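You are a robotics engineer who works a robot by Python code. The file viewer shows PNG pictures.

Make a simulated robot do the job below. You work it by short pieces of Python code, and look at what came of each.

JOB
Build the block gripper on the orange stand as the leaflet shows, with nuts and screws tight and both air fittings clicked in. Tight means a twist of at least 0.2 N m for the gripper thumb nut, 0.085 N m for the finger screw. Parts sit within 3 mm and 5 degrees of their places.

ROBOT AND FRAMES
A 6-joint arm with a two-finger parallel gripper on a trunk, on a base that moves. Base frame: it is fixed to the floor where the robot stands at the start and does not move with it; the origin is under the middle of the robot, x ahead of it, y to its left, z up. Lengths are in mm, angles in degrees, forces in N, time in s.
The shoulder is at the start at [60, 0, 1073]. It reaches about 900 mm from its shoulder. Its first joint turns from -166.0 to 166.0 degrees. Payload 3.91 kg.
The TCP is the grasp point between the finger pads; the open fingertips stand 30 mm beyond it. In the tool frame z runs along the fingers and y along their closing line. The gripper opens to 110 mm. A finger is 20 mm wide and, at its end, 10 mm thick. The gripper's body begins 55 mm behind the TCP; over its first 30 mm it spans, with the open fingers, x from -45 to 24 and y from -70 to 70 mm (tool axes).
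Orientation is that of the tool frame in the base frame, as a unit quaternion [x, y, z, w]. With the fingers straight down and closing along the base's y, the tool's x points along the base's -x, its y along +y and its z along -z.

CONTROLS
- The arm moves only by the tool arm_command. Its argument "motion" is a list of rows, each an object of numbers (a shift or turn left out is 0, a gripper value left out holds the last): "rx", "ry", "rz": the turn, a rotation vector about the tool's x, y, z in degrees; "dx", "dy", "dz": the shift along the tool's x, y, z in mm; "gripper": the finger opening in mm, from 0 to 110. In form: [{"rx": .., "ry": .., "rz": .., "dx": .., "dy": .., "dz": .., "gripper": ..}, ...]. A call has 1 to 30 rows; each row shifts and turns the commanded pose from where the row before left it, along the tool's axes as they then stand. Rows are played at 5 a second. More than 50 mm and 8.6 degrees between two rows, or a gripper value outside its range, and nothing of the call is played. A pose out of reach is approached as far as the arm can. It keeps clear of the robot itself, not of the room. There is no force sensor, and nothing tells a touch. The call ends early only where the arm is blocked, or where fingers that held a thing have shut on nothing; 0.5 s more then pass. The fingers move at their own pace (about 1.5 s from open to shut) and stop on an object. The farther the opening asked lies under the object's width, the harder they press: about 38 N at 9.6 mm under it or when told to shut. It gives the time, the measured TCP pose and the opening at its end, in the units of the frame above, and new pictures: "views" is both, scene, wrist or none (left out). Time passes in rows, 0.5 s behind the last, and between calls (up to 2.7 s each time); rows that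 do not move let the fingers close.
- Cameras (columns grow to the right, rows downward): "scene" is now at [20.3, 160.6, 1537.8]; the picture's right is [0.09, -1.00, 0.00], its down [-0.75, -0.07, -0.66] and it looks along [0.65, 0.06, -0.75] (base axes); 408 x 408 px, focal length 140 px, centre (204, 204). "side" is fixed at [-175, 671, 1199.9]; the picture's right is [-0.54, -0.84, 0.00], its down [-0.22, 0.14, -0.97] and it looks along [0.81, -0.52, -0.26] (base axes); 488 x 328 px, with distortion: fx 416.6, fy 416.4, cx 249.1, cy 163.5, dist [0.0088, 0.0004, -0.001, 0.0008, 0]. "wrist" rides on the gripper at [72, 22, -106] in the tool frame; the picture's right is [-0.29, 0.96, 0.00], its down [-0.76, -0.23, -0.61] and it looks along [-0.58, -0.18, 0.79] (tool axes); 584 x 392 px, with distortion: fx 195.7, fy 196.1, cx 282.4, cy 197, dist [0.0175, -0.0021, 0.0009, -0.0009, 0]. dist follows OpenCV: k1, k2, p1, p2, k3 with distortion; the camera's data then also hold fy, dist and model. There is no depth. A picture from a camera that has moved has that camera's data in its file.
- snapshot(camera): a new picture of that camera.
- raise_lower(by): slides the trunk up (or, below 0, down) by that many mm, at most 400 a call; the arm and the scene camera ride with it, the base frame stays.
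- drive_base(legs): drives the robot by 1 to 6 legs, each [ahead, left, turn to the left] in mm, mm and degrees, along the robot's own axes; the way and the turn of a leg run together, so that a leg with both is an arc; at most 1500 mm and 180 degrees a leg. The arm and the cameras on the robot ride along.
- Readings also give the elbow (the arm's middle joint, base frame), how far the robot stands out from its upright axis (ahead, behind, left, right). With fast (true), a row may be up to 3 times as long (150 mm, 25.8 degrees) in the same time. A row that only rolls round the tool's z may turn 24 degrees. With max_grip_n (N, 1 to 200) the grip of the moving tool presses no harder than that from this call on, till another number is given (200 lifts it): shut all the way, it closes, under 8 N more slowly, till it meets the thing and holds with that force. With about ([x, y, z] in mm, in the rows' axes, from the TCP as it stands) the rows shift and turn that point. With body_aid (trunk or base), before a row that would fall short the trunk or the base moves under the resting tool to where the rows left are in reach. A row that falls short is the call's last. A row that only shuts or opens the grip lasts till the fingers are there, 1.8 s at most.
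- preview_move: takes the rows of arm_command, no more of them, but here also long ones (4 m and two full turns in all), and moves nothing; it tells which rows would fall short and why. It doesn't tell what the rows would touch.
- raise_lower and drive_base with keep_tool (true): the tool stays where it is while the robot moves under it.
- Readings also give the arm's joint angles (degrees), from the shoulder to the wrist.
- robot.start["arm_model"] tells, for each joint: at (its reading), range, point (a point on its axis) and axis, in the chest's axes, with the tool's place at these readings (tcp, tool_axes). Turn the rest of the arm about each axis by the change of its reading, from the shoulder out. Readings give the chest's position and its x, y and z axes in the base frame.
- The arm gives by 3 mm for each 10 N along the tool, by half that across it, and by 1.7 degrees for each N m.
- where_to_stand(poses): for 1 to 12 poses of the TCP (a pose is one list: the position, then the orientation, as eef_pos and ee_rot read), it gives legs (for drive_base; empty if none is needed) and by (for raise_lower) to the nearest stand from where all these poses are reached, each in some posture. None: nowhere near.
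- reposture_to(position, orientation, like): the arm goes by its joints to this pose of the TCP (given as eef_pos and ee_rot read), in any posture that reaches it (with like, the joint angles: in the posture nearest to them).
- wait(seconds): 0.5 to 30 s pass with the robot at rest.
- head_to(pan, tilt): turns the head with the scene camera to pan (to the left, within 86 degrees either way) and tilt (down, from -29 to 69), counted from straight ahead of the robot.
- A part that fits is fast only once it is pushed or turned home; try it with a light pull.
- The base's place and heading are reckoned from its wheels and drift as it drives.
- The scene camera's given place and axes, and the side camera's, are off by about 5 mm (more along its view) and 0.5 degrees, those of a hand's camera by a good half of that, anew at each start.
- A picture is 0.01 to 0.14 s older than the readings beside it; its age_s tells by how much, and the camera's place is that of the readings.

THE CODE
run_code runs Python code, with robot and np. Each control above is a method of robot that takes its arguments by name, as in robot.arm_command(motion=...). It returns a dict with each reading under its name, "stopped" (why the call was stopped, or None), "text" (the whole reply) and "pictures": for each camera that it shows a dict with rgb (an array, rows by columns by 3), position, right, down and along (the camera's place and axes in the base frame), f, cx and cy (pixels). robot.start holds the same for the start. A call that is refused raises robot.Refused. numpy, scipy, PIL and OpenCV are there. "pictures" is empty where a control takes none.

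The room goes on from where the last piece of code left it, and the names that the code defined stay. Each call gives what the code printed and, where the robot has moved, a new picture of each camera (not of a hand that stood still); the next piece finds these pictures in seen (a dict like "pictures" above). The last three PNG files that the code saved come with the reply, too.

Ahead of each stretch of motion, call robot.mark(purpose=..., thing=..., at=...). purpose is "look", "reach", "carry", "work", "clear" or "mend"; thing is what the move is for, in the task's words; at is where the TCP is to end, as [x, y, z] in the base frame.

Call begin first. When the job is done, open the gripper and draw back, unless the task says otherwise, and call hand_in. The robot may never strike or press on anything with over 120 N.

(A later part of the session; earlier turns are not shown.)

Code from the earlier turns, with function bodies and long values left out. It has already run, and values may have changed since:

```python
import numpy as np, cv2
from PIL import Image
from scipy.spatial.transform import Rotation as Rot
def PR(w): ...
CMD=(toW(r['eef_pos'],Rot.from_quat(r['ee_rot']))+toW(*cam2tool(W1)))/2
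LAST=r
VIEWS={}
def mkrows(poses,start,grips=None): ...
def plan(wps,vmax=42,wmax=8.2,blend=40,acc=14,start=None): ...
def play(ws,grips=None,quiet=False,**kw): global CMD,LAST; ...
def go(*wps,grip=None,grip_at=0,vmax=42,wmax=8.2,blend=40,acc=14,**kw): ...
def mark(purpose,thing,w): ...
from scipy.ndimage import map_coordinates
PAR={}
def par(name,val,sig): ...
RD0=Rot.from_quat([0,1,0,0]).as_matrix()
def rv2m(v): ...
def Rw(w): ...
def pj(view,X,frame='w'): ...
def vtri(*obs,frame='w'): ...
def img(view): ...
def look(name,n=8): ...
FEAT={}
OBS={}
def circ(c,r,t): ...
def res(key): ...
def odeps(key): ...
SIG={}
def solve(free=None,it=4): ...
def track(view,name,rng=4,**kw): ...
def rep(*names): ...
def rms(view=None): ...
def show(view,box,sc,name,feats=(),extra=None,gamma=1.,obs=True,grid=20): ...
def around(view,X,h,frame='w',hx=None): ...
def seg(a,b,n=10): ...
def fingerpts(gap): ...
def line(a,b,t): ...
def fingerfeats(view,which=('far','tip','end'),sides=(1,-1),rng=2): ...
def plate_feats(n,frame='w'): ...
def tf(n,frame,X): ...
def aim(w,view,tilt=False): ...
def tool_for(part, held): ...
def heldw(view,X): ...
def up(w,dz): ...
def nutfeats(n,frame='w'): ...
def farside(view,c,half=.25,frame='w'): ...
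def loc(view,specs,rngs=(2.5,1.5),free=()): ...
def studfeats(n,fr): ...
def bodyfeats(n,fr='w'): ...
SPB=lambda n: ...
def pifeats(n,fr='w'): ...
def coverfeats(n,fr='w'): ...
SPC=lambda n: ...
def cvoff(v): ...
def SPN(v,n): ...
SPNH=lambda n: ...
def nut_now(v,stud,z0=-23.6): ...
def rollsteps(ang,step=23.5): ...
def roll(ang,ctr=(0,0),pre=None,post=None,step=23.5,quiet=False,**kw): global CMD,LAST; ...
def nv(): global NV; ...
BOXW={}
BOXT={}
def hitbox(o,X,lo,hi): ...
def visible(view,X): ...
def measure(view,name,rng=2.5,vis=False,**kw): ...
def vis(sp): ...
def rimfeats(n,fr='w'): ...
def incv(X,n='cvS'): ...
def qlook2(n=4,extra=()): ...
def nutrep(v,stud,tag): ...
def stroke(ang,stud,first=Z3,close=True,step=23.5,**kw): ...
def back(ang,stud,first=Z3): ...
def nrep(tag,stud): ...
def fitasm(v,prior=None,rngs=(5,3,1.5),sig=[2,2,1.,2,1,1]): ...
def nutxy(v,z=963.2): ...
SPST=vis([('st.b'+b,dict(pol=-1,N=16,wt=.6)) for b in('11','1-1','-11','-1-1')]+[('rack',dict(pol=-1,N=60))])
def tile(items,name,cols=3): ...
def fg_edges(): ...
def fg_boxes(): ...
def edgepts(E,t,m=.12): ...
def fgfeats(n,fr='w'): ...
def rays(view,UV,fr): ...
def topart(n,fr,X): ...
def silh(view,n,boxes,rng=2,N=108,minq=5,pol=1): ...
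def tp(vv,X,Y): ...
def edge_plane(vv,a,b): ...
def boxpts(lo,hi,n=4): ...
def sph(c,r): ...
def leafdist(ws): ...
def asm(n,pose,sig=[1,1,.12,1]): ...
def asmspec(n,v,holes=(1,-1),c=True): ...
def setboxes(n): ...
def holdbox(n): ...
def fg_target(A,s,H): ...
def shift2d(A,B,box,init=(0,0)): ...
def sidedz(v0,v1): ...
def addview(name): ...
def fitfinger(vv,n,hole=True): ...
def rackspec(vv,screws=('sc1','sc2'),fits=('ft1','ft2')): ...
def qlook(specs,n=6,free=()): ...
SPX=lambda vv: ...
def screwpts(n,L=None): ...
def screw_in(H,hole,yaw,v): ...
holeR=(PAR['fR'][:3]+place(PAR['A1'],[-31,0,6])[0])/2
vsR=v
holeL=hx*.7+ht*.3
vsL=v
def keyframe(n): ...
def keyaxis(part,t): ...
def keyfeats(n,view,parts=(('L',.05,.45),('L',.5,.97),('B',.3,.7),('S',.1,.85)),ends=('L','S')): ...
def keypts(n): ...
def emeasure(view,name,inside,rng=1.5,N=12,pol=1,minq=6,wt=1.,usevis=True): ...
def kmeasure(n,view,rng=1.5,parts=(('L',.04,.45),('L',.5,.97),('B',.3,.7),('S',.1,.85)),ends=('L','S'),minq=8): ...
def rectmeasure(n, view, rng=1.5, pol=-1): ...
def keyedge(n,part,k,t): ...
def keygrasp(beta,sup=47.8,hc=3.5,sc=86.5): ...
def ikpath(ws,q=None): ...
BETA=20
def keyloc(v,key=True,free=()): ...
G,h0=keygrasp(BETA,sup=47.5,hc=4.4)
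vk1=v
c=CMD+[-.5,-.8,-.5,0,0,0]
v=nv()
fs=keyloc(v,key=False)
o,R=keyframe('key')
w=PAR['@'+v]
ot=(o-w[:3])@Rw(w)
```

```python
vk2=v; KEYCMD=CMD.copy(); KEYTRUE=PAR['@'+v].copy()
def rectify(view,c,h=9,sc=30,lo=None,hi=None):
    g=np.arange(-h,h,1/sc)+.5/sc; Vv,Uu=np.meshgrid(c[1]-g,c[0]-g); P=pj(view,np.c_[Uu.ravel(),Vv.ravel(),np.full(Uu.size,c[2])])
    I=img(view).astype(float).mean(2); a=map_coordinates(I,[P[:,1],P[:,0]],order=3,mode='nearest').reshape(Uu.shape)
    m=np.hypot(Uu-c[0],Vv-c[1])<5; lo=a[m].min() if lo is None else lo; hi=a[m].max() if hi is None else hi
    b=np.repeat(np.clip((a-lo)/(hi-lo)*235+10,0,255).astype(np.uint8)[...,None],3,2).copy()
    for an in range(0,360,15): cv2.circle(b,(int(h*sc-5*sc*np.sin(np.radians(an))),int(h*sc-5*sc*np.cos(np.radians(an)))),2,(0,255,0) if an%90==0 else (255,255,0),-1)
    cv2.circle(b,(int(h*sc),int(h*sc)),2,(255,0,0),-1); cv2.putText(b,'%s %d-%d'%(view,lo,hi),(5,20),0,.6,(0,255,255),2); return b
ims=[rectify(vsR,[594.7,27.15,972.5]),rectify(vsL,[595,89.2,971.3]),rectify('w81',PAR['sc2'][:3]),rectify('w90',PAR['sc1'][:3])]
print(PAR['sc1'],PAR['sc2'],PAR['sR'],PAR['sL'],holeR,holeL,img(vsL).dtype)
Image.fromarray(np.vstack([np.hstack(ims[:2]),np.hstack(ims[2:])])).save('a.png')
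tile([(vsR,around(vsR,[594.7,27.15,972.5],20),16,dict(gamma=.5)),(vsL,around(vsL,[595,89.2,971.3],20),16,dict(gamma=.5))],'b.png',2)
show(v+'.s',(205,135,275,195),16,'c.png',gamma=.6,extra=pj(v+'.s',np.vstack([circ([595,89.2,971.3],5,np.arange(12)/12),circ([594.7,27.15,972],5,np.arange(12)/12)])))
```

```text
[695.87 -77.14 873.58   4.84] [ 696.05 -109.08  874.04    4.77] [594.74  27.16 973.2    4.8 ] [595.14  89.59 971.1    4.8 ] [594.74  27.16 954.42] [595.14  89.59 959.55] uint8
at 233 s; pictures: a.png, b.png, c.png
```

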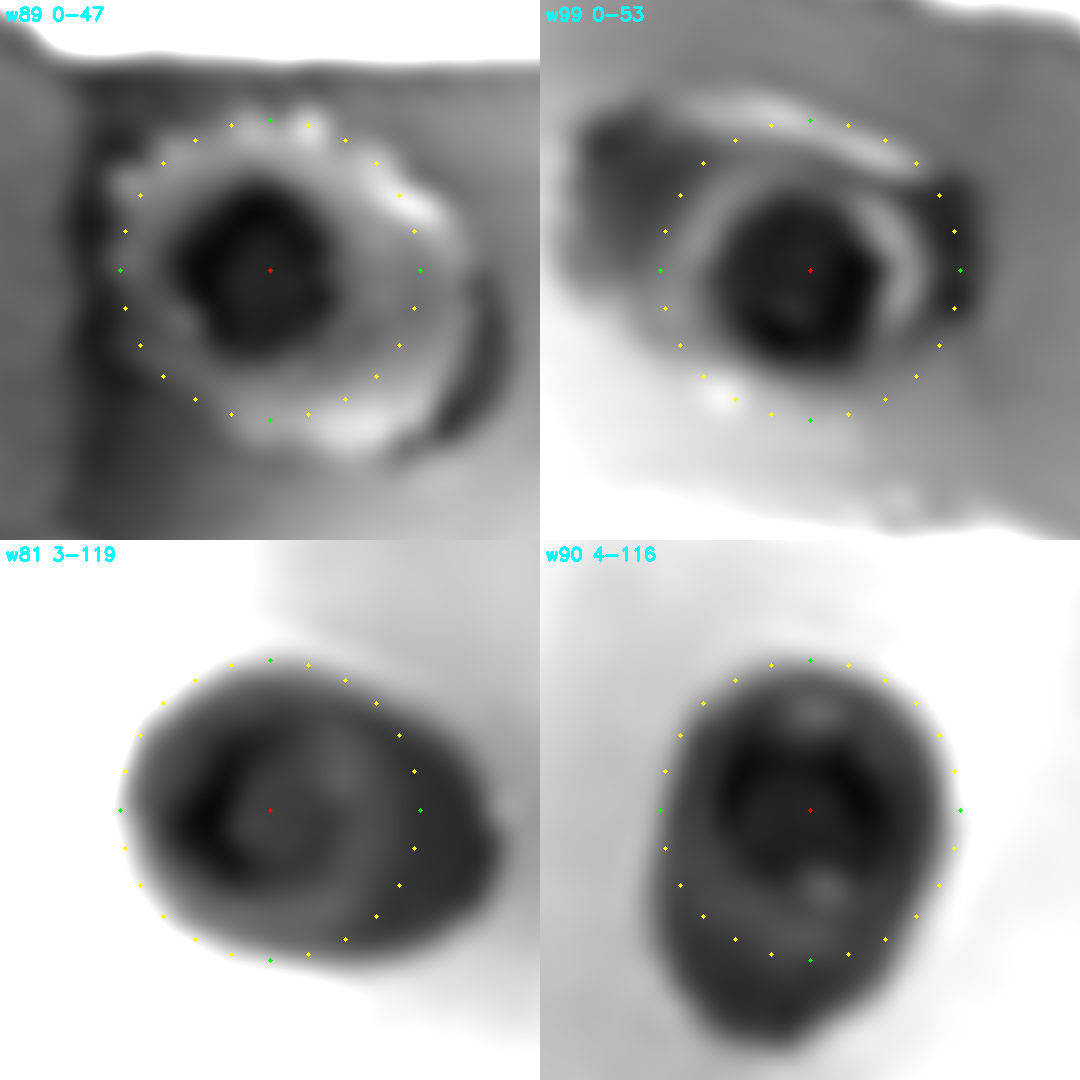

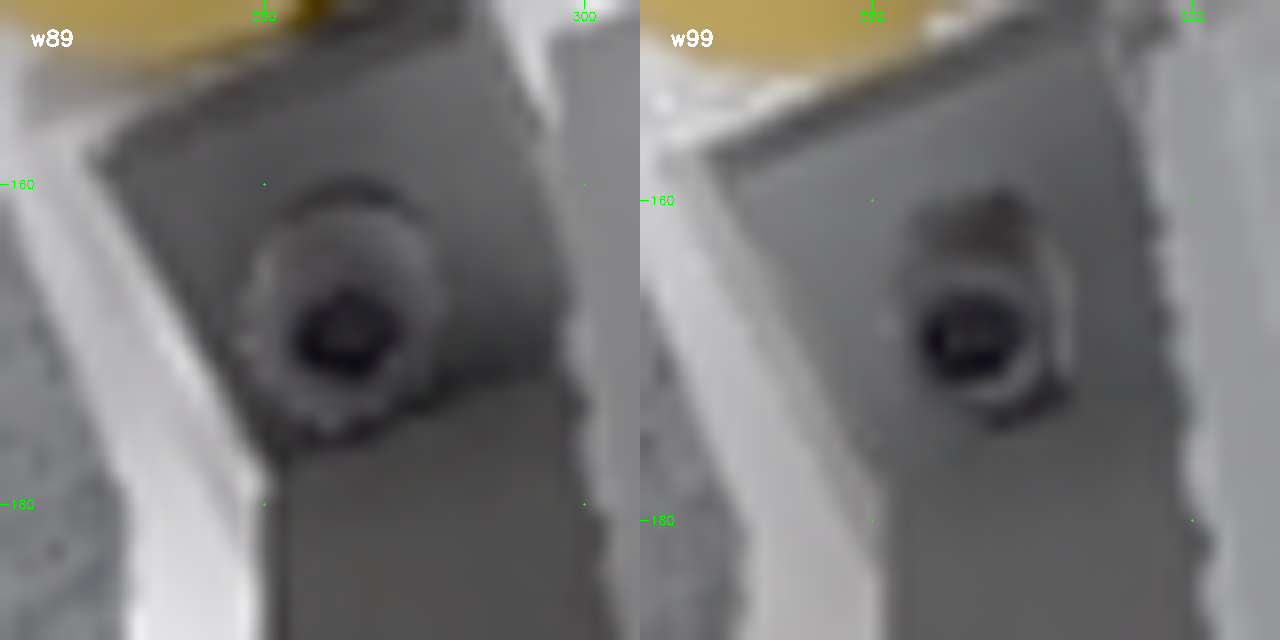

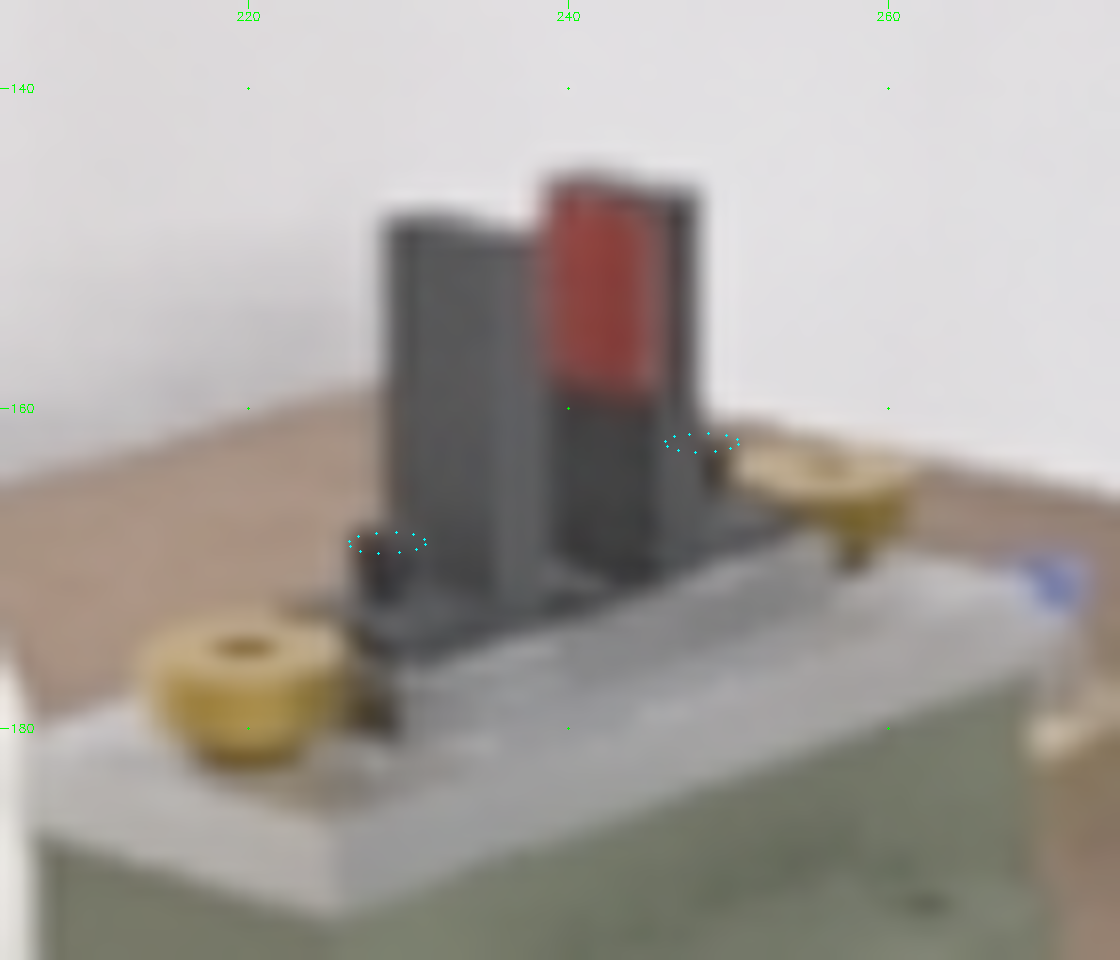

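```python
def R2w(p,R,near):
    e=Rot.from_matrix(RD0.T@R).as_euler('ZYX',degrees=True); y=-e[0]; y+=360*np.round((near-y)/360); return np.r_[p,y,e[1],e[2]]
def kpose(tip,yaw,extra=0,H=None):
    p=PAR['keyH'] if H is None else H; R=rv2m([0,0,yaw])@RD0@rv2m([0,extra,0])@rv2m([-p[4],0,0])@rv2m([0,-p[3],0])
    return R2w(np.array(tip[:3])-R@p[:3],R,yaw)
def ktip(w,H=None): p=PAR['keyH'] if H is None else H; return w[:3]+Rw(w)@p[:3]
SCR=np.array([594.65,27.4,972.5]); SCL=np.array([594.7,89.4,971.5])
for S in (SCR,SCL):
    ys=np.arange(-170,205,5.); i0=np.argmin(abs(ys)); q00=np.array([-10,21.7,0,100,0,58,10.])
    Qa,oa=ikpath([kpose(S,y) for y in ys[i0:]],q00); Qb,ob=ikpath([kpose(S,y) for y in ys[i0::-1]],q00)
    Q=np.vstack([Qb[:0:-1],Qa]); ok=np.r_[ob[:0:-1],oa]; print(ys[ok].min(),ys[ok].max(),leafdist([kpose(S,y) for y in ys]))
    for i in range(0,len(ys),6): print(ys[i],np.round(Q[i],1))
def kplan(wps,start,**kw):   # way points: tip u,v,z, yaw, extra tilt
    P=plan([np.r_[w,np.zeros(6-len(w))] for w in wps],start=np.r_[start,np.zeros(6-len(start))],**kw); return np.array([kpose(p[:3],p[3],p[4]) for p in P]),P
t0=ktip(CMD); st_=np.r_[t0,CMD[3],90]
ws,P=kplan([np.r_[t0+[0,0,14],CMD[3],89.5],[690,-225,915,-94,76],[640,-110,975,0,15],[598,5,992,135,0],np.r_[SCR+[-.6,1,10],172,0]],st_,blend=25,wmax=8.4)
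Q,ok=ikpath(ws); print(len(ws),ok.all(),leafdist(ws))
for p,q in zip(P,Q): print(np.round(p,0),np.round(q,0))
```

```text
-155.0 175.0 96.97790558776303
-170.0 [ -9.5  28.3   0.   85.2  -0.2  86.5 179.5]
-140.0 [-15.   27.    0.   87.1  -8.4  84.2 157.2]
-110.0 [-19.7  23.4   0.   92.3 -15.6  77.8 134.8]
-80.0 [-22.5  18.    0.   99.6 -21.1  68.3 111.4]
-50.0 [-22.1  11.8   0.  107.1 -22.9  56.8  84.1]
-20.0 [-17.5   6.6   0.  113.  -17.   45.7  47.8]
10.0 [ -9.2   4.4   0.  115.1   0.4  40.5  -1. ]
40.0 [ -1.    6.7   0.  112.8  17.4  46.  -49.5]
70.0 [  3.5  12.1   0.  106.9  22.9  57.3 -85.3]
100.0 [   3.7   18.2    0.    99.3   20.9   68.8 -112.4]
130.0 [   0.8   23.5    0.    92.1   15.3   78.2 -135.7]
160.0 [  -4.    27.1    0.    87.     8.    84.4 -158.1]
190.0 [  -9.5   28.3    0.    85.2   -0.2   86.5 -180.5]
-150.0 185.0 96.40933389104121
-170.0 [-17.2  30.4   0.   82.3   2.4  87.3 186.6]
-140.0 [-22.6  29.8   0.   83.1  -5.9  86.3 164. ]
-110.0 [-27.4  26.9   0.   87.5 -13.6  80.9 141.4]
-80.0 [-30.8  21.9   0.   94.5 -19.7  72.  118.3]
-50.0 [-31.5  16.    0.  102.4 -22.9  60.6  92.6]
-20.0 [-28.4  10.3   0.  109.1 -19.9  48.8  60. ]
10.0 [-21.3   7.1   0.  112.6  -5.9  40.8  15.1]
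40.0 [-13.    8.    0.  111.7  13.1  43.2 -35.2]
70.0 [ -7.4  12.5   0.  106.6  22.2  53.5 -74.7]
100.0 [  -5.9   18.5    0.    99.1   22.    65.5 -103.8]
130.0 [  -7.9   24.2    0.    91.4   17.4   76.  -128. ]
160.0 [ -12.    28.4    0.    85.3   10.5   83.6 -150.8]
190.0 [ -17.2   30.4    0.    82.3    2.4   87.3 -173.4]
38 True 114.70534416418018
[ 696. -227.  876.  -95.   89.    0.] [ 47.  82.   0.  36.  48. 112.  44.]
[ 693. -226.  894.  -94.   83.    0.] [ 47.  76.   0.  42.  44. 109.  44.]
[ 689. -223.  914.  -92.   75.    0.] [ 45.  69.   0.  47.  39. 105.  44.]
[ 685. -215.  920.  -86.   70.    0.] [ 42.  66.   0.  46.  34. 106.  42.]
[ 682. -206.  925.  -79.   66.    0.] [ 39.  64.   0.  46.  29. 106.  39.]
[ 678. -198.  929.  -72.   61.    0.] [ 35.  62.   0.  47.  24. 105.  35.]
[ 674. -189.  934.  -65.   57.    0.] [ 32.  59.   0.  49.  19. 104.  32.]
[ 671. -180.  938.  -58.   52.    0.] [ 29.  56.   0.  52.  15. 101.  28.]
[ 667. -172.  943.  -51.   48.    0.] [26. 52.  0. 56. 11. 98. 23.]
[ 663. -163.  947.  -44.   43.    0.] [23. 48.  0. 60.  8. 94. 19.]
[ 659. -155.  952.  -37.   39.    0.] [20. 44.  0. 65.  5. 89. 15.]
[ 656. -146.  956.  -30.   34.    0.] [18. 40.  0. 70.  3. 84. 11.]
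[ 652. -138.  961.  -23.   30.    0.] [16. 35.  0. 76.  1. 79.  7.]
[ 648. -129.  965.  -16.   25.    0.] [14. 31.  0. 81.  0. 73.  2.]
[ 645. -121.  969.   -9.   21.    0.] [12. 26.  0. 86. -0. 68. -4.]
[ 641. -112.  974.   -2.   16.    0.] [ 12.  22.   0.  91.   1.  63. -10.]
[ 638. -105.  976.    6.   14.    0.] [ 11.  20.   0.  94.   2.  61. -18.]
[635. -98. 977.  15.  13.   0.] [ 11.  19.   0.  95.   3.  60. -27.]
[633. -90. 978.  23.  12.   0.] [ 10.  18.   0.  96.   5.  60. -35.]
[630. -83. 979.  31.  12.   0.] [ 10.  17.   0.  97.   6.  59. -44.]
[628. -76. 980.  39.  11.   0.] [ 10.  17.   0.  98.   8.  60. -53.]
[625. -69. 981.  48.  10.   0.] [ 10.  16.   0.  98.  10.  61. -62.]
[623. -62. 982.  56.   9.   0.] [ 10.  16.   0.  98.  12.  62. -71.]
[620. -55. 983.  64.   8.   0.] [ 10.  16.   0.  98.  13.  63. -80.]
[617. -48. 984.  73.   7.   0.] [ 10.  16.   0.  98.  14.  65. -89.]
[615. -41. 985.  81.   6.   0.] [ 10.  17.   0.  97.  15.  67. -97.]
[612. -34. 986.  89.   5.   0.] [   9.   17.    0.   96.   16.   69. -104.]
[610. -27. 987.  97.   4.   0.] [   9.   18.    0.   95.   16.   72. -112.]
[607. -20. 988. 106.   3.   0.] [   8.   19.    0.   94.   16.   74. -119.]
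[605. -13. 989. 114.   2.   0.] [   7.   20.    0.   93.   15.   77. -126.]
[602.  -6. 990. 122.   1.   0.] [   6.   21.    0.   91.   15.   79. -132.]
[599.   1. 991. 130.   1.   0.] [   4.   23.    0.   89.   14.   82. -138.]
[598.   7. 991. 139.   0.   0.] [   2.   24.    0.   88.   12.   84. -144.]
[597.  13. 989. 147.   0.   0.] [   0.   25.    0.   87.   11.   85. -150.]
[596.  18. 987. 155.   0.   0.] [  -2.   26.    0.   86.    9.   86. -155.]
[595.  23. 985. 164.   0.   0.] [  -4.   26.    0.   86.    7.   87. -161.]
[594.  27. 983. 169.   0.   0.] [  -6.   27.    0.   85.    5.   87. -165.]
[594.  28. 982. 172.   0.   0.] [  -6.   27.    0.   85.    5.   87. -167.]
at 233 s; pictures: none, as the robot has not moved
```

```python
rows=mkrows([PR(x) for x in ws],PR(CMD)); print(max(np.linalg.norm([r.get(k,0) for k in('rx','ry','rz')]) for r in rows),max(np.linalg.norm([r.get(k,0) for k in('dx','dy','dz')]) for r in rows))
mark('carry','hex key to the right finger screw',kpose(SCR,172)); play(ws)
v=qlook(lambda vv:vis(SPX(vv)),8); print(v,PAR['@'+v]-CMD); rms(v)
show(v,around(v,SCR,70),8,'a.png',extra=np.vstack([pj(v,keypts('keyH'),'t'),pj(v,circ(SCR,5,np.arange(12)/12))]),gamma=.6)
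show(v+'.s',(205,100,295,195),11,'b.png',gamma=.7,extra=pj(v+'.s',keypts('keyH'),'t'))
```

```text
8.320905697098123 31.800992952736557
t 241.6 cmd [ 607.1    26.44 1063.95  172.    -20.      0.  ] err [ 0.55 -1.51  1.45 -0.39 -0.12 -0.1 ] gap 4.3 q [-5.7, 26.7, 0.0, 85.0, 4.7, 87.8, -167.0] trunk [-513.0, 77.0]
w103 [ 0.55 -1.81  0.5  -0.38 -0.16 -0.03]
{('w103', 'st.b11'): (0.26, 16), ('w103', 'st.b1-1'): (0.38, 16), ('w103', 'A1.rect'): (0.62, 30), ('w103', 'A1.no1'): (0.26, 21), ('w103', 'A1.ni1'): (0.2, 15), ('w103', 'A1.no-1'): (0.29, 19), ('w103', 'A1.ni-1'): (0.13, 16)}
at 242 s; pictures: scene, wrist, side, a.png, b.png
```

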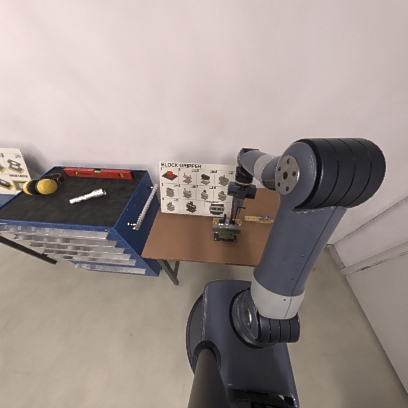

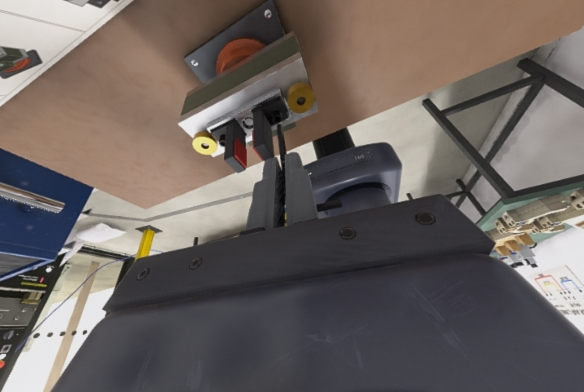

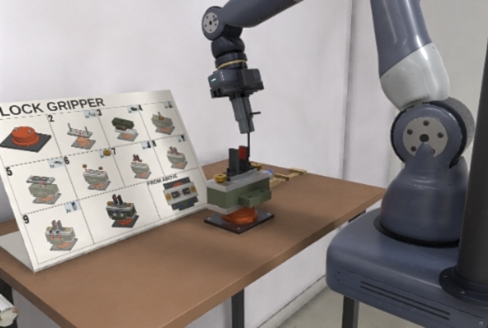

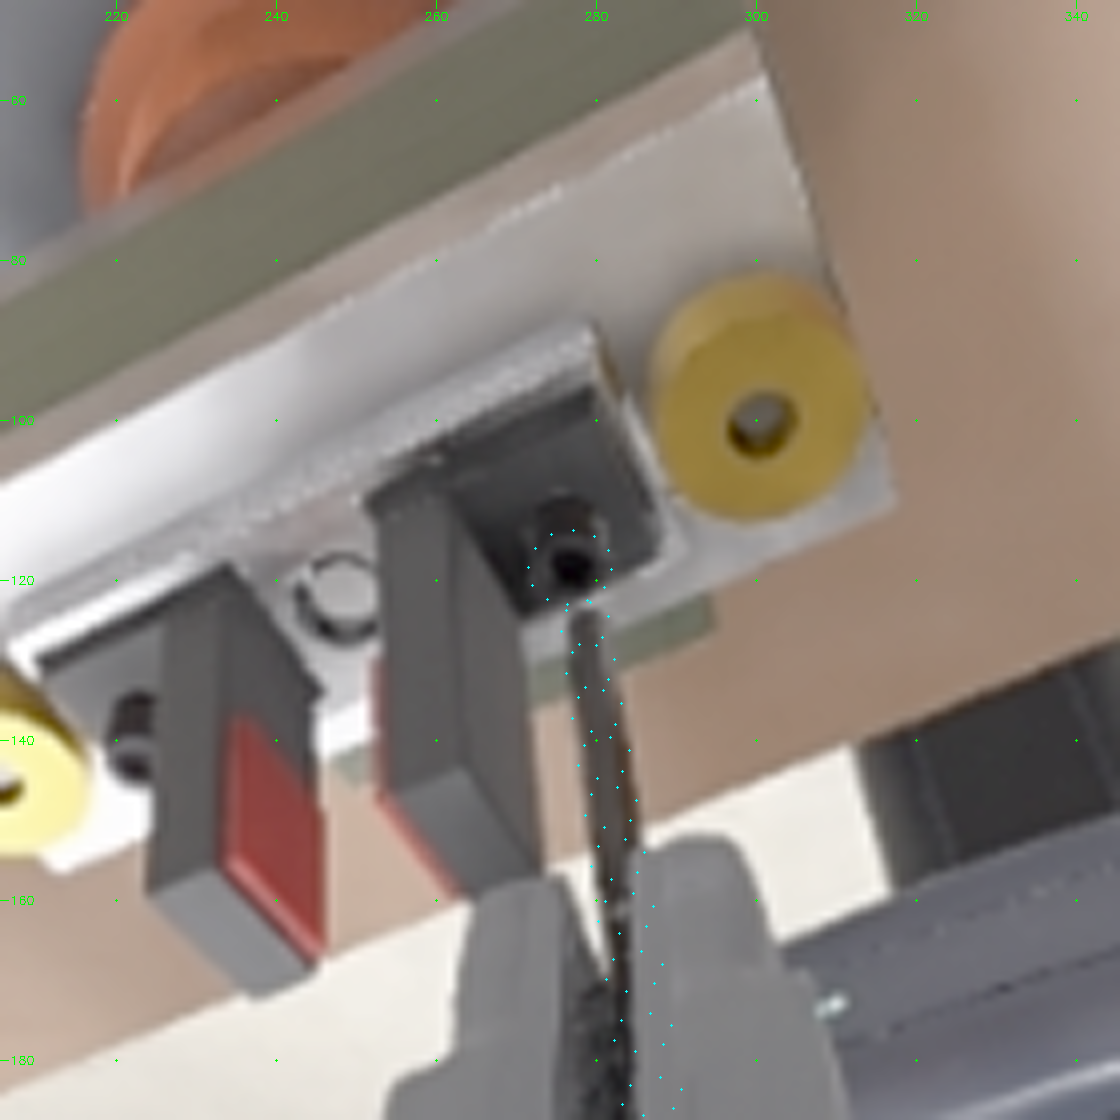

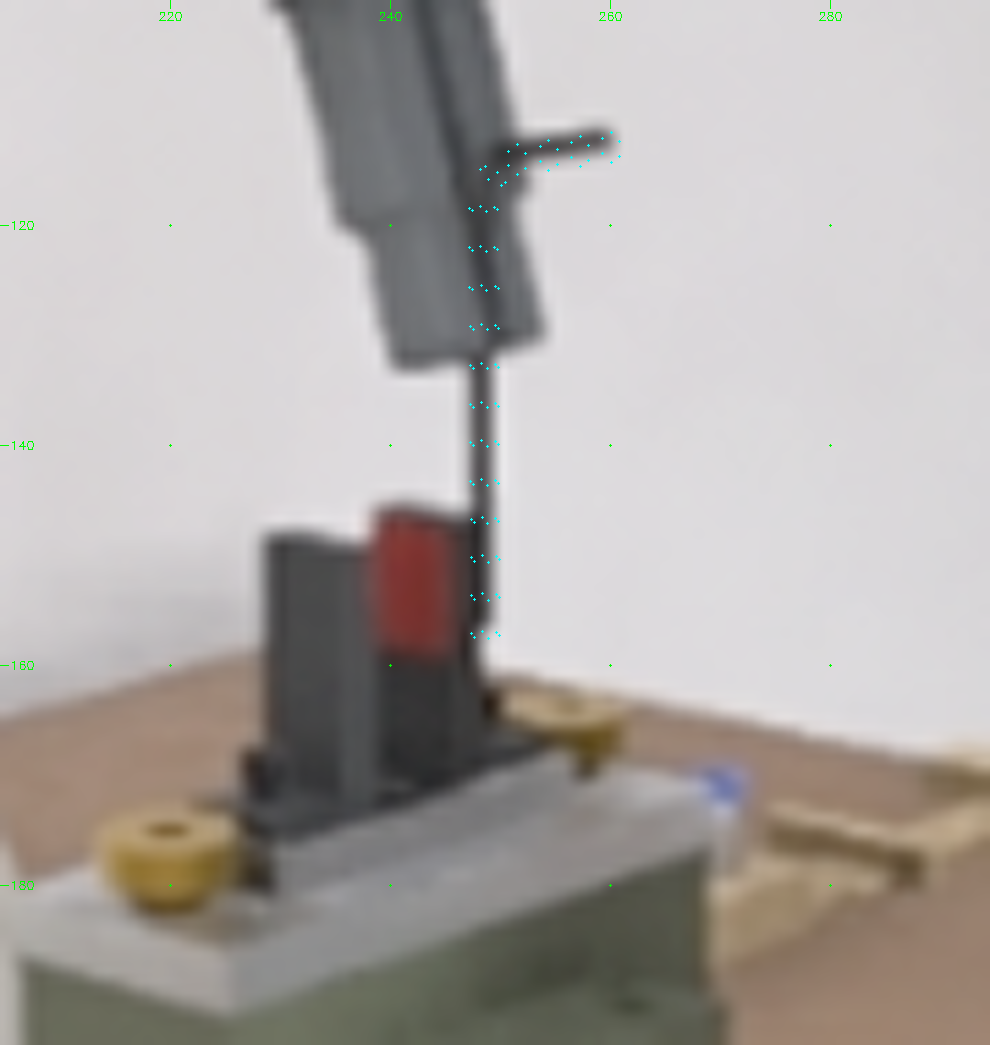

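```python
print(PAR['fL'],PAR['fR'],[k for k in FEAT if k.startswith('st.') or k.startswith('A1')],SPST)
print({k:(round(float(np.median(res(k))),2),len(OBS[k]['t'])) for k in OBS if k[0].endswith('.s')})
show(v,(170,0,330,180),6,'a.png',feats=[n for n,_ in SPX(v)],gamma=.8)
```

```text
[595.16  89.73 954.66 -91.  ] [594.9   27.05 954.51  90.84] ['st.top', 'st.rect', 'st.pin1', 'st.b11', 'st.b1-1', 'st.pin-1', 'st.b-11', 'st.b-1-1', 'A1.rect', 'A1.c', 'A1.h1', 'A1.t1', 'A1.h-1', 'A1.t-1', 'A1.rim', 'A1.rim0', 'A1.pk1', 'A1.pf1', 'A1.pk-1', 'A1.pf-1', 'A1.p1', 'A1.no1', 'A1.ni1', 'A1.p-1', 'A1.no-1', 'A1.ni-1'] [('st.b11', {'pol': -1, 'N': 16, 'wt': 0.6, 'vis': True}), ('st.b1-1', {'pol': -1, 'N': 16, 'wt': 0.6, 'vis': True}), ('st.b-11', {'pol': -1, 'N': 16, 'wt': 0.6, 'vis': True}), ('st.b-1-1', {'pol': -1, 'N': 16, 'wt': 0.6, 'vis': True}), ('rack', {'pol': -1, 'N': 60, 'vis': True})]
{('w4.s', 'bd.bore'): (0.19, 20), ('w4.s', 'bd.h1'): (-0.0, 20), ('w4.s', 'bd.h-1'): (0.18, 20), ('w2.s', 'rack'): (-0.04, 14), ('w2.s', 'bp.rect'): (0.02, 12), ('w10.s', 'bd2.bore'): (0.17, 40), ('w15.s', 'pi.disc'): (0.09, 14), ('w15.s', 'nL.i'): (0.05, 16)}
at 242 s; pictures: a.png
```

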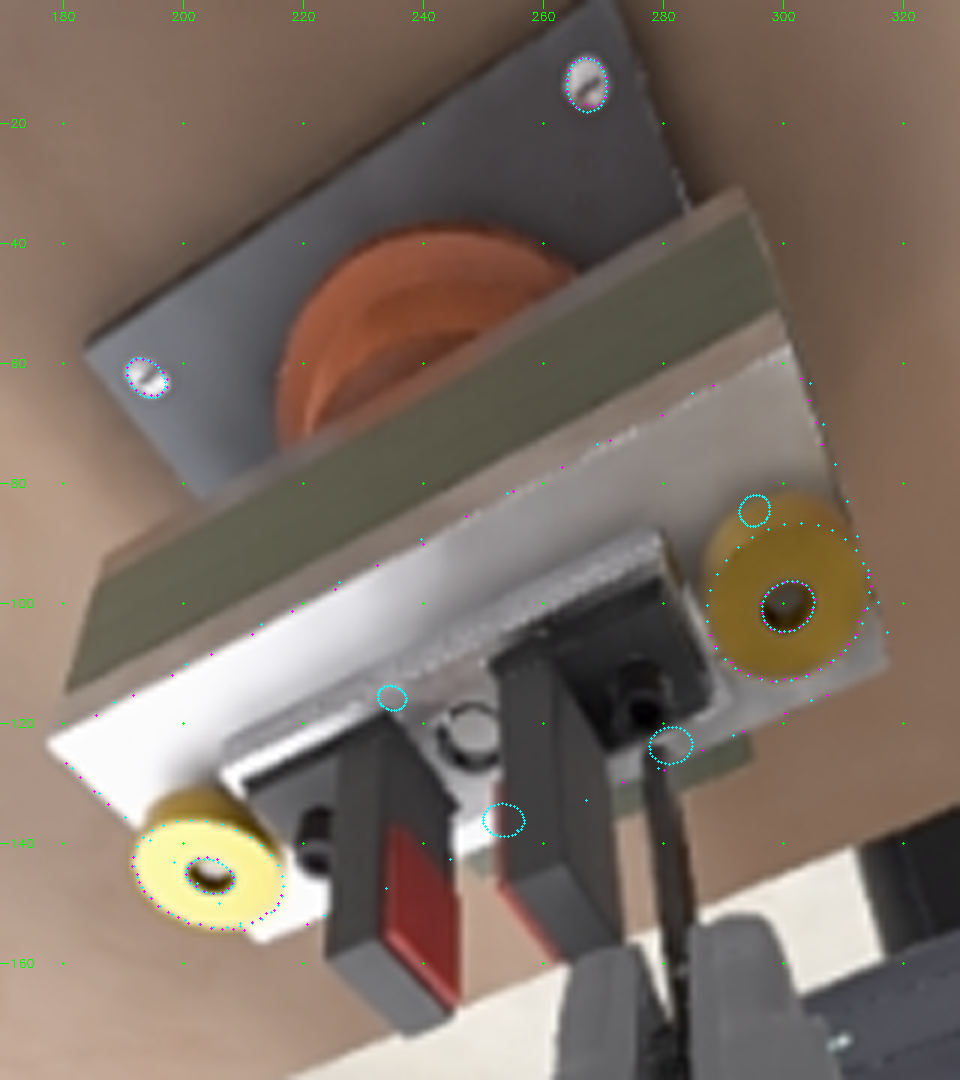

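```python
def blob(view,X,r=3.8):
    X=np.array(X,float); g=np.arange(-r,r+.01,.15); A,B=np.meshgrid(g,g); m=np.hypot(A,B)<r; D=np.c_[A[m],B[m],0*A[m]]; I=img(view).astype(float).mean(2); rr=np.hypot(D[:,0],D[:,1])
    for _ in range(10):
        P=pj(view,X+D); a=map_coordinates(I,[P[:,1],P[:,0]],order=3); lo=np.median(a[rr<1.8]); hi=np.percentile(a[rr>3.4],25); wt=np.clip((lo+.75*(hi-lo)-a)/(.5*(hi-lo)),0,1); X=X+wt@D/wt.sum()
    z6=(wt*np.exp(6j*np.arctan2(D[:,1],D[:,0]))*(rr>1.5)).sum()*.0225
    print(view,'blob',X,'r',np.sqrt(wt.sum()*.0225/np.pi).round(2),'lo/hi',round(lo),round(hi),'hex corner az',(np.degrees(np.angle(z6))/6%60).round(0),abs(z6).round(2)); return pj(view,X)[0]
b1=blob(vsR,SCR); b2=blob(v,SCR); print(vtri((vsR,b1),(v,b2))); blob(vsL,SCL); blob('w81',PAR['sc2'][:3]); blob('w90',PAR['sc1'][:3])
sc0=PAR['sidec'].copy()
keep={k:BOXW.pop(k) for k in ('fL','fLf','fR','fRf')}
vsd='w102.s'
for rg in (1.5,1):
    for n in('fL','fR'): silh(vsd,n,fg_boxes(),rg,minq=45)
    for s in(1,-1): track(vsd,'A1.ni%d'%s,rg,pol=1,N=16,wt=.5)
    solve(['sidec'])
BOXW.update(keep); rms(vsd); print(PAR['sidec']-sc0)
for rg in (1.5,1):
    f1=kmeasure('keyH',v,rg,parts=(('L',.04,.45),('S',.55,.9))); kmeasure('keyH',vk2,rg,parts=(('L',.04,.25),('S',.55,.9))); f2=kmeasure('keyH',v+'.s',rg,parts=(('L',.03,.3),('L',.38,.55),('S',.3,.85)),ends=('S',),minq=45); solve(['keyH'])
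rep('keyH'); rms(v+'.s'); rms(v); print('tip',ktip(PAR['@'+v]))
tile([(v,(262,105,352,215),8,dict(feats=f1,gamma=.7)),(v+'.s',(215,100,270,185),10,dict(feats=f2,gamma=.7)),(vsd,(215,100,270,185),10,dict(feats=['fL.e','fR.e','A1.ni1','A1.ni-1'],gamma=.7))],'a.png',3)
```

```text
w89 blob [594.6   27.68 972.5 ] r 2.76 lo/hi 5 18 hex corner az 44.0 0.17
w103 blob [594.35  27.27 972.5 ] r 2.66 lo/hi 2 21 hex corner az 1.0 0.48
(array([594.54,  27.32, 972.91]), [array([-0.1, -0.1]), array([-0.1,  0.1])])
w99 blob [594.56  89.64 971.5 ] r 2.77 lo/hi 6 23 hex corner az 39.0 0.45
w81 blob [ 696.2  -108.15  874.04] r 2.49 lo/hi 19 38 hex corner az 29.0 0.64
w90 blob [696.01 -76.97 873.58] r 2.8 lo/hi 16 27 hex corner az 38.0 0.91
{('w102.s', 'fL.e'): (0.26, 16), ('w102.s', 'fR.e'): (0.32, 18), ('w102.s', 'A1.ni1'): (0.13, 16), ('w102.s', 'A1.ni-1'): (0.29, 9)}
[ 0.96 -0.23 -0.97  0.02  0.06  0.09]
keyH [15.    0.07 80.62 19.19 -0.48 -0.62] +- [0.12 0.05 0.11 0.31 0.05 0.99]
{('w103.s', 'keyH.L5_0.03_0.30'): (0.43, 14), ('w103.s', 'keyH.L5_0.38_0.55'): (0.16, 14), ('w103.s', 'keyH.L2_0.38_0.55'): (0.24, 14), ('w103.s', 'keyH.S0_0.30_0.85'): (0.36, 14), ('w103.s', 'keyH.S3_0.30_0.85'): (0.18, 14), ('w103.s', 'keyH.Se4'): (0.08, 3)}
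{('w103', 'st.b11'): (0.26, 16), ('w103', 'st.b1-1'): (0.38, 16), ('w103', 'A1.rect'): (0.62, 30), ('w103', 'A1.no1'): (0.26, 21), ('w103', 'A1.ni1'): (0.2, 15), ('w103', 'A1.no-1'): (0.29, 19), ('w103', 'A1.ni-1'): (0.13, 16), ('w103', 'keyH.L3_0.04_0.45'): (0.24, 13), ('w103', 'keyH.L0_0.04_0.45'): (0.21, 10), ('w103', 'keyH.S3_0.55_0.90'): (0.08, 6), ('w103', 'keyH.Le1'): (0.09, 3), ('w103', 'keyH.Se2'): (0.07, 3)}
tip [594.08  26.52 983.59]
at 242 s; pictures: none, as the robot has not moved
```

```python
SCR=np.array([594.54,27.32,972.9])
par('keyH',np.r_[ot,BETA,0,0],[.4,.4,.3,.3,.4,10])
for rg in (1.5,1):
    f1=kmeasure('keyH',v,rg,parts=(('L',.04,.2),('L',.2,.37),('S',.55,.9))); kmeasure('keyH',vk2,rg,parts=(('L',.04,.2),('S',.55,.9))); f2=kmeasure('keyH',v+'.s',rg,parts=(('L',.38,.55),('S',.3,.85)),ends=(),minq=45); solve(['keyH','@'+v])
rep('keyH'); print('tip',ktip(PAR['@'+v]),PAR['@'+v]-CMD)
def med(vv,pre=''): print(vv,{k[1]:round(float(np.median(res(k))),2) for k in OBS if k[0]==vv and k[1].startswith(pre)})
for vv in (vk2,v,v+'.s'): med(vv,'keyH')
med(vk1,'key.')
tile([(v,(262,105,352,215),7,dict(feats=f1,gamma=.7)),(v+'.s',(215,100,270,185),9,dict(feats=f2,gamma=.7))],'a.png',2)
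```

```text
keyH [14.93  0.07 80.78 19.87 -0.44  1.37] +- [0.11 0.05 0.17 0.23 0.05 0.79]
tip [594.15  26.54 983.71] [ 0.82 -1.74  0.73 -0.35 -0.2  -0.09]
w102 {'keyH.L3_0.04_0.20': -0.09, 'keyH.L0_0.04_0.20': 0.09, 'keyH.S0_0.55_0.90': 0.01, 'keyH.Se2': 0.03}
w103 {'keyH.L3_0.04_0.20': 0.11, 'keyH.L0_0.04_0.20': -0.01, 'keyH.L3_0.20_0.37': 0.11, 'keyH.L0_0.20_0.37': -0.06, 'keyH.S3_0.55_0.90': -0.01, 'keyH.Le1': 0.03, 'keyH.Se2': 0.03}
w103.s {'keyH.L5_0.38_0.55': 0.3, 'keyH.L2_0.38_0.55': 0.15, 'keyH.S0_0.30_0.85': 0.29, 'keyH.S3_0.30_0.85': 0.21}
w101 {'key.L3_0.04_0.45': -0.05, 'key.L0_0.04_0.45': -0.0, 'key.L3_0.50_0.97': -0.2, 'key.L0_0.50_0.97': 0.1, 'key.B3_0.30_0.70': 0.1}
at 242 s; pictures: a.png
```

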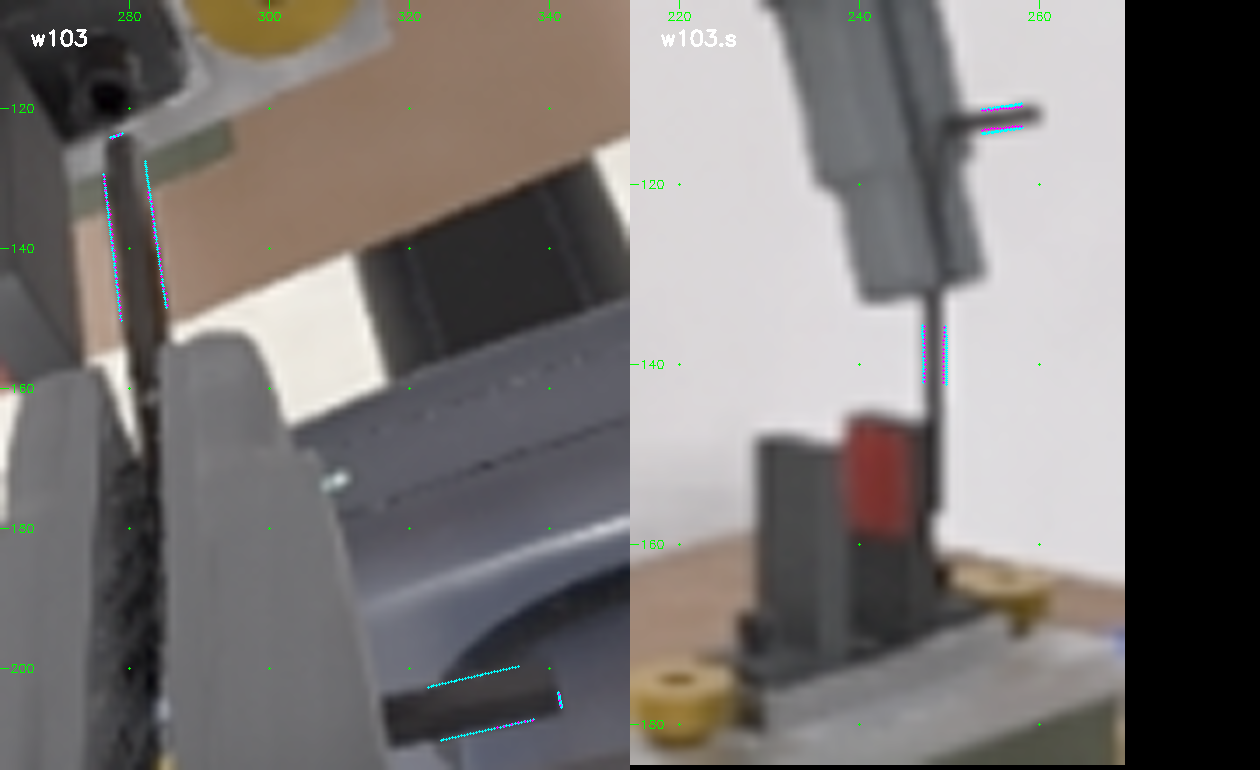

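```python
KH0=PAR['keyH'].copy(); vk3=v
KC=np.r_[ktip(CMD),172.]
def kgo(*wps,quiet=True,fast=False,**kw):
    global KC
    ws,P=kplan(list(wps),KC,**kw); play(ws,quiet=quiet,**({'fast':True} if fast else {})); KC=P[-1][:4].copy()
BOXT['key']=([-6,-4.5,30],[19,4.5,82])
def klook(S=None,n=6,free=()):
    global v,TE
    BOXT['key']=([-6,-4.5,30],[19,4.5,82])
    v=qlook(lambda vv:vis(SPX(vv)),n,free=free); BOXT.pop('key')
    par('keyHn',PAR['keyH'],[1,.5,.02,.02,.3,10])
    for k in [k for k in OBS if k[1].startswith('keyHn')]: OBS.pop(k)
    for rg in (2,1): kmeasure('keyHn',v,rg,parts=(('L',.1,.37),('S',.55,.9)),ends=('S',)); solve(['keyHn'])
    w=PAR['@'+v]; T=ktip(w); TE=T-KC[:3]
    print(v,'t',LAST['time_s'],'KC',KC,'tip',T,'TE',TE,'ang',(w-CMD)[3:],'gap',LAST['finger_gap'],'q7',LAST['joint angles'][6],'slip',PAR['keyHn']-PAR['keyH'],'' if S is None else ('off',T-S))
    return T
def kshow(S,name='a.png'):
    tile([(v,around(v,S,28),11,dict(gamma=.5,extra=pj(v,circ(S,5,np.arange(12)/12)))),(v+'.s',(210,100,275,190),7,dict(gamma=.6)),(v,(262,105,352,215),5,dict(gamma=.7))],name,3)
TE=ktip(PAR['@'+v])-KC[:3]
kgo(np.r_[SCR+[0,0,1.5]-TE,172],acc=5)
klook(SCR); kshow(SCR)
```

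```text
w104 t 242.5 KC [594.01  29.05 973.62 172.  ] tip [594.96  27.93 974.89] TE [ 0.95 -1.12  1.28] ang [0.09 0.01 0.12] gap 4.3 q7 -167.8 slip [ 0.15  0.1  -0.    0.   -0.06 -0.1 ] ('off', array([0.42, 0.61, 1.99]))
at 242 s; pictures: scene, wrist, side, a.png
```

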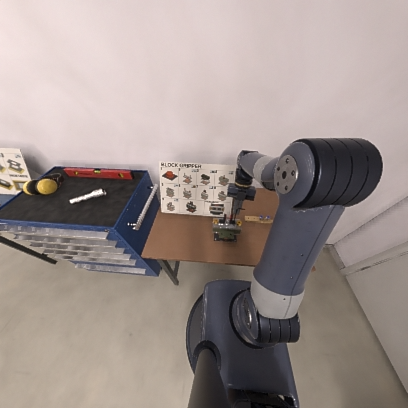

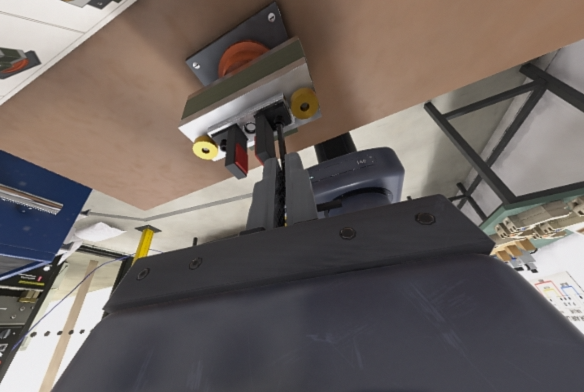

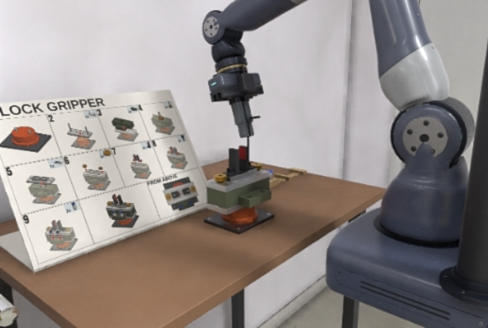

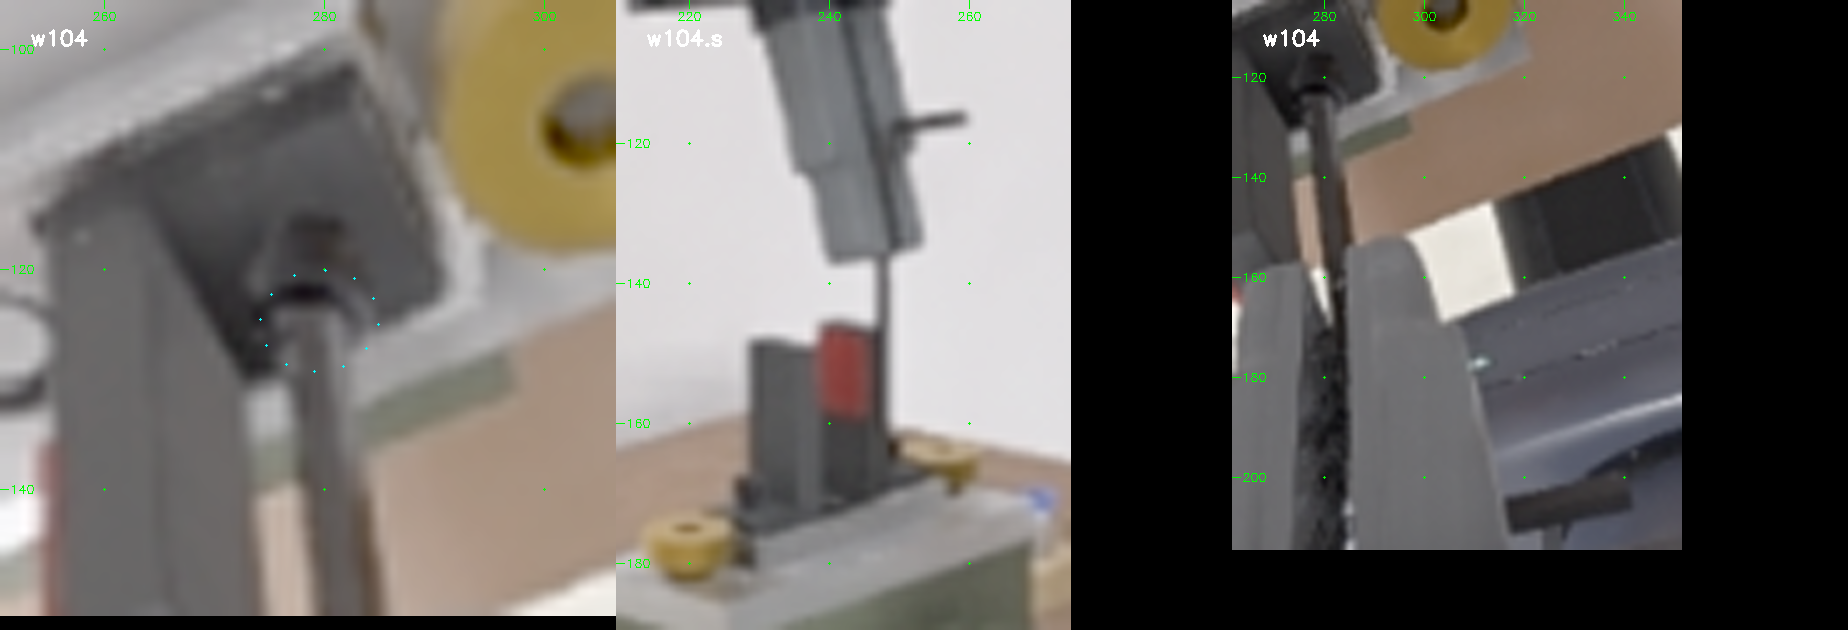

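```python
mark('work','screw the right finger screw down with the hex key',kpose(SCR+[0,0,-4],-130))
c=SCR-TE+[0,.1,0]
kgo(np.r_[c+[0,0,.8],172],np.r_[c+[0,0,-1.3],171],acc=2,vmax=2,wmax=3,blend=.5)
klook(SCR); kshow(SCR)
```

```text
w105 t 243.2 KC [593.59  28.54 970.32 171.  ] tip [594.28  26.85 972.06] TE [ 0.7  -1.69  1.74] ang [-0.14  0.02  0.03] gap 4.3 q7 -166.9 slip [-0.25  0.04 -0.    0.   -0.01  1.15] ('off', array([-0.26, -0.47, -0.84]))
at 243 s; pictures: scene, wrist, side, a.png
```

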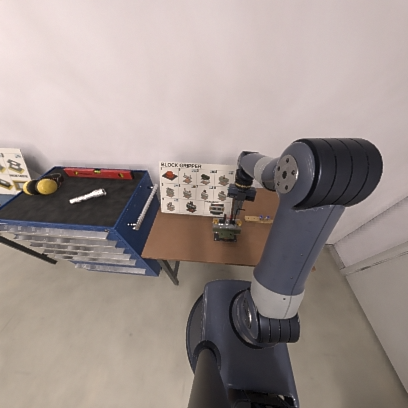

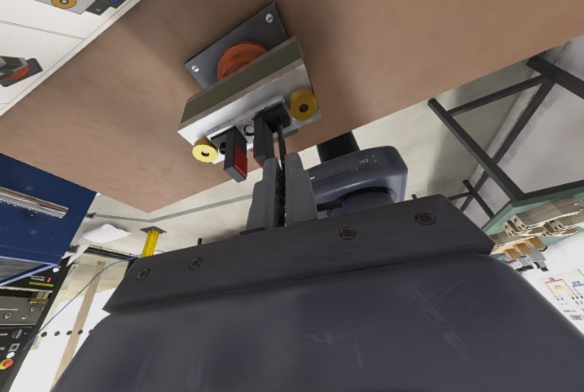

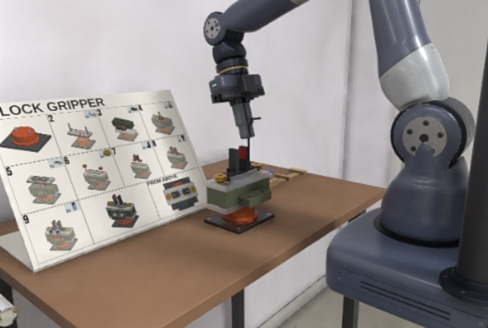

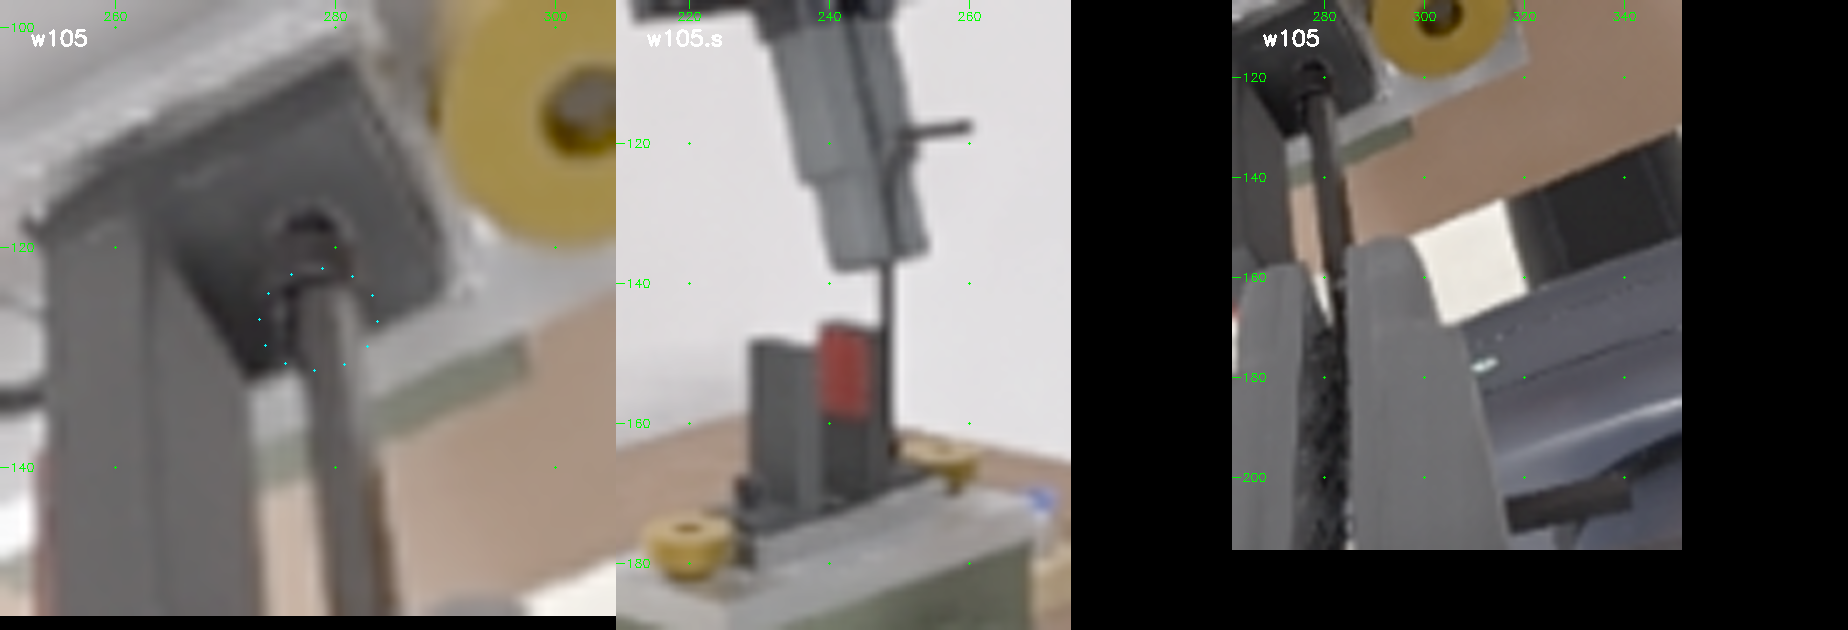

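```python
c=KC[:3]+[.15,.3,-1.2]
kgo(np.r_[c,166],np.r_[c+[0,0,-.3],108],wmax=6,acc=20,blend=10)
klook(SCR); kshow(SCR)
```

```text
w106 t 246.0 KC [593.74  28.84 968.82 108.  ] tip [594.46  28.06 969.51] TE [ 0.72 -0.78  0.68] ang [-0.17 -0.71  0.21] gap 4.3 q7 -120.0 slip [-0.6   1.04  0.   -0.   -0.49  3.07] ('off', array([-0.08,  0.74, -3.39]))
at 246 s; pictures: scene, wrist, side, a.png
```

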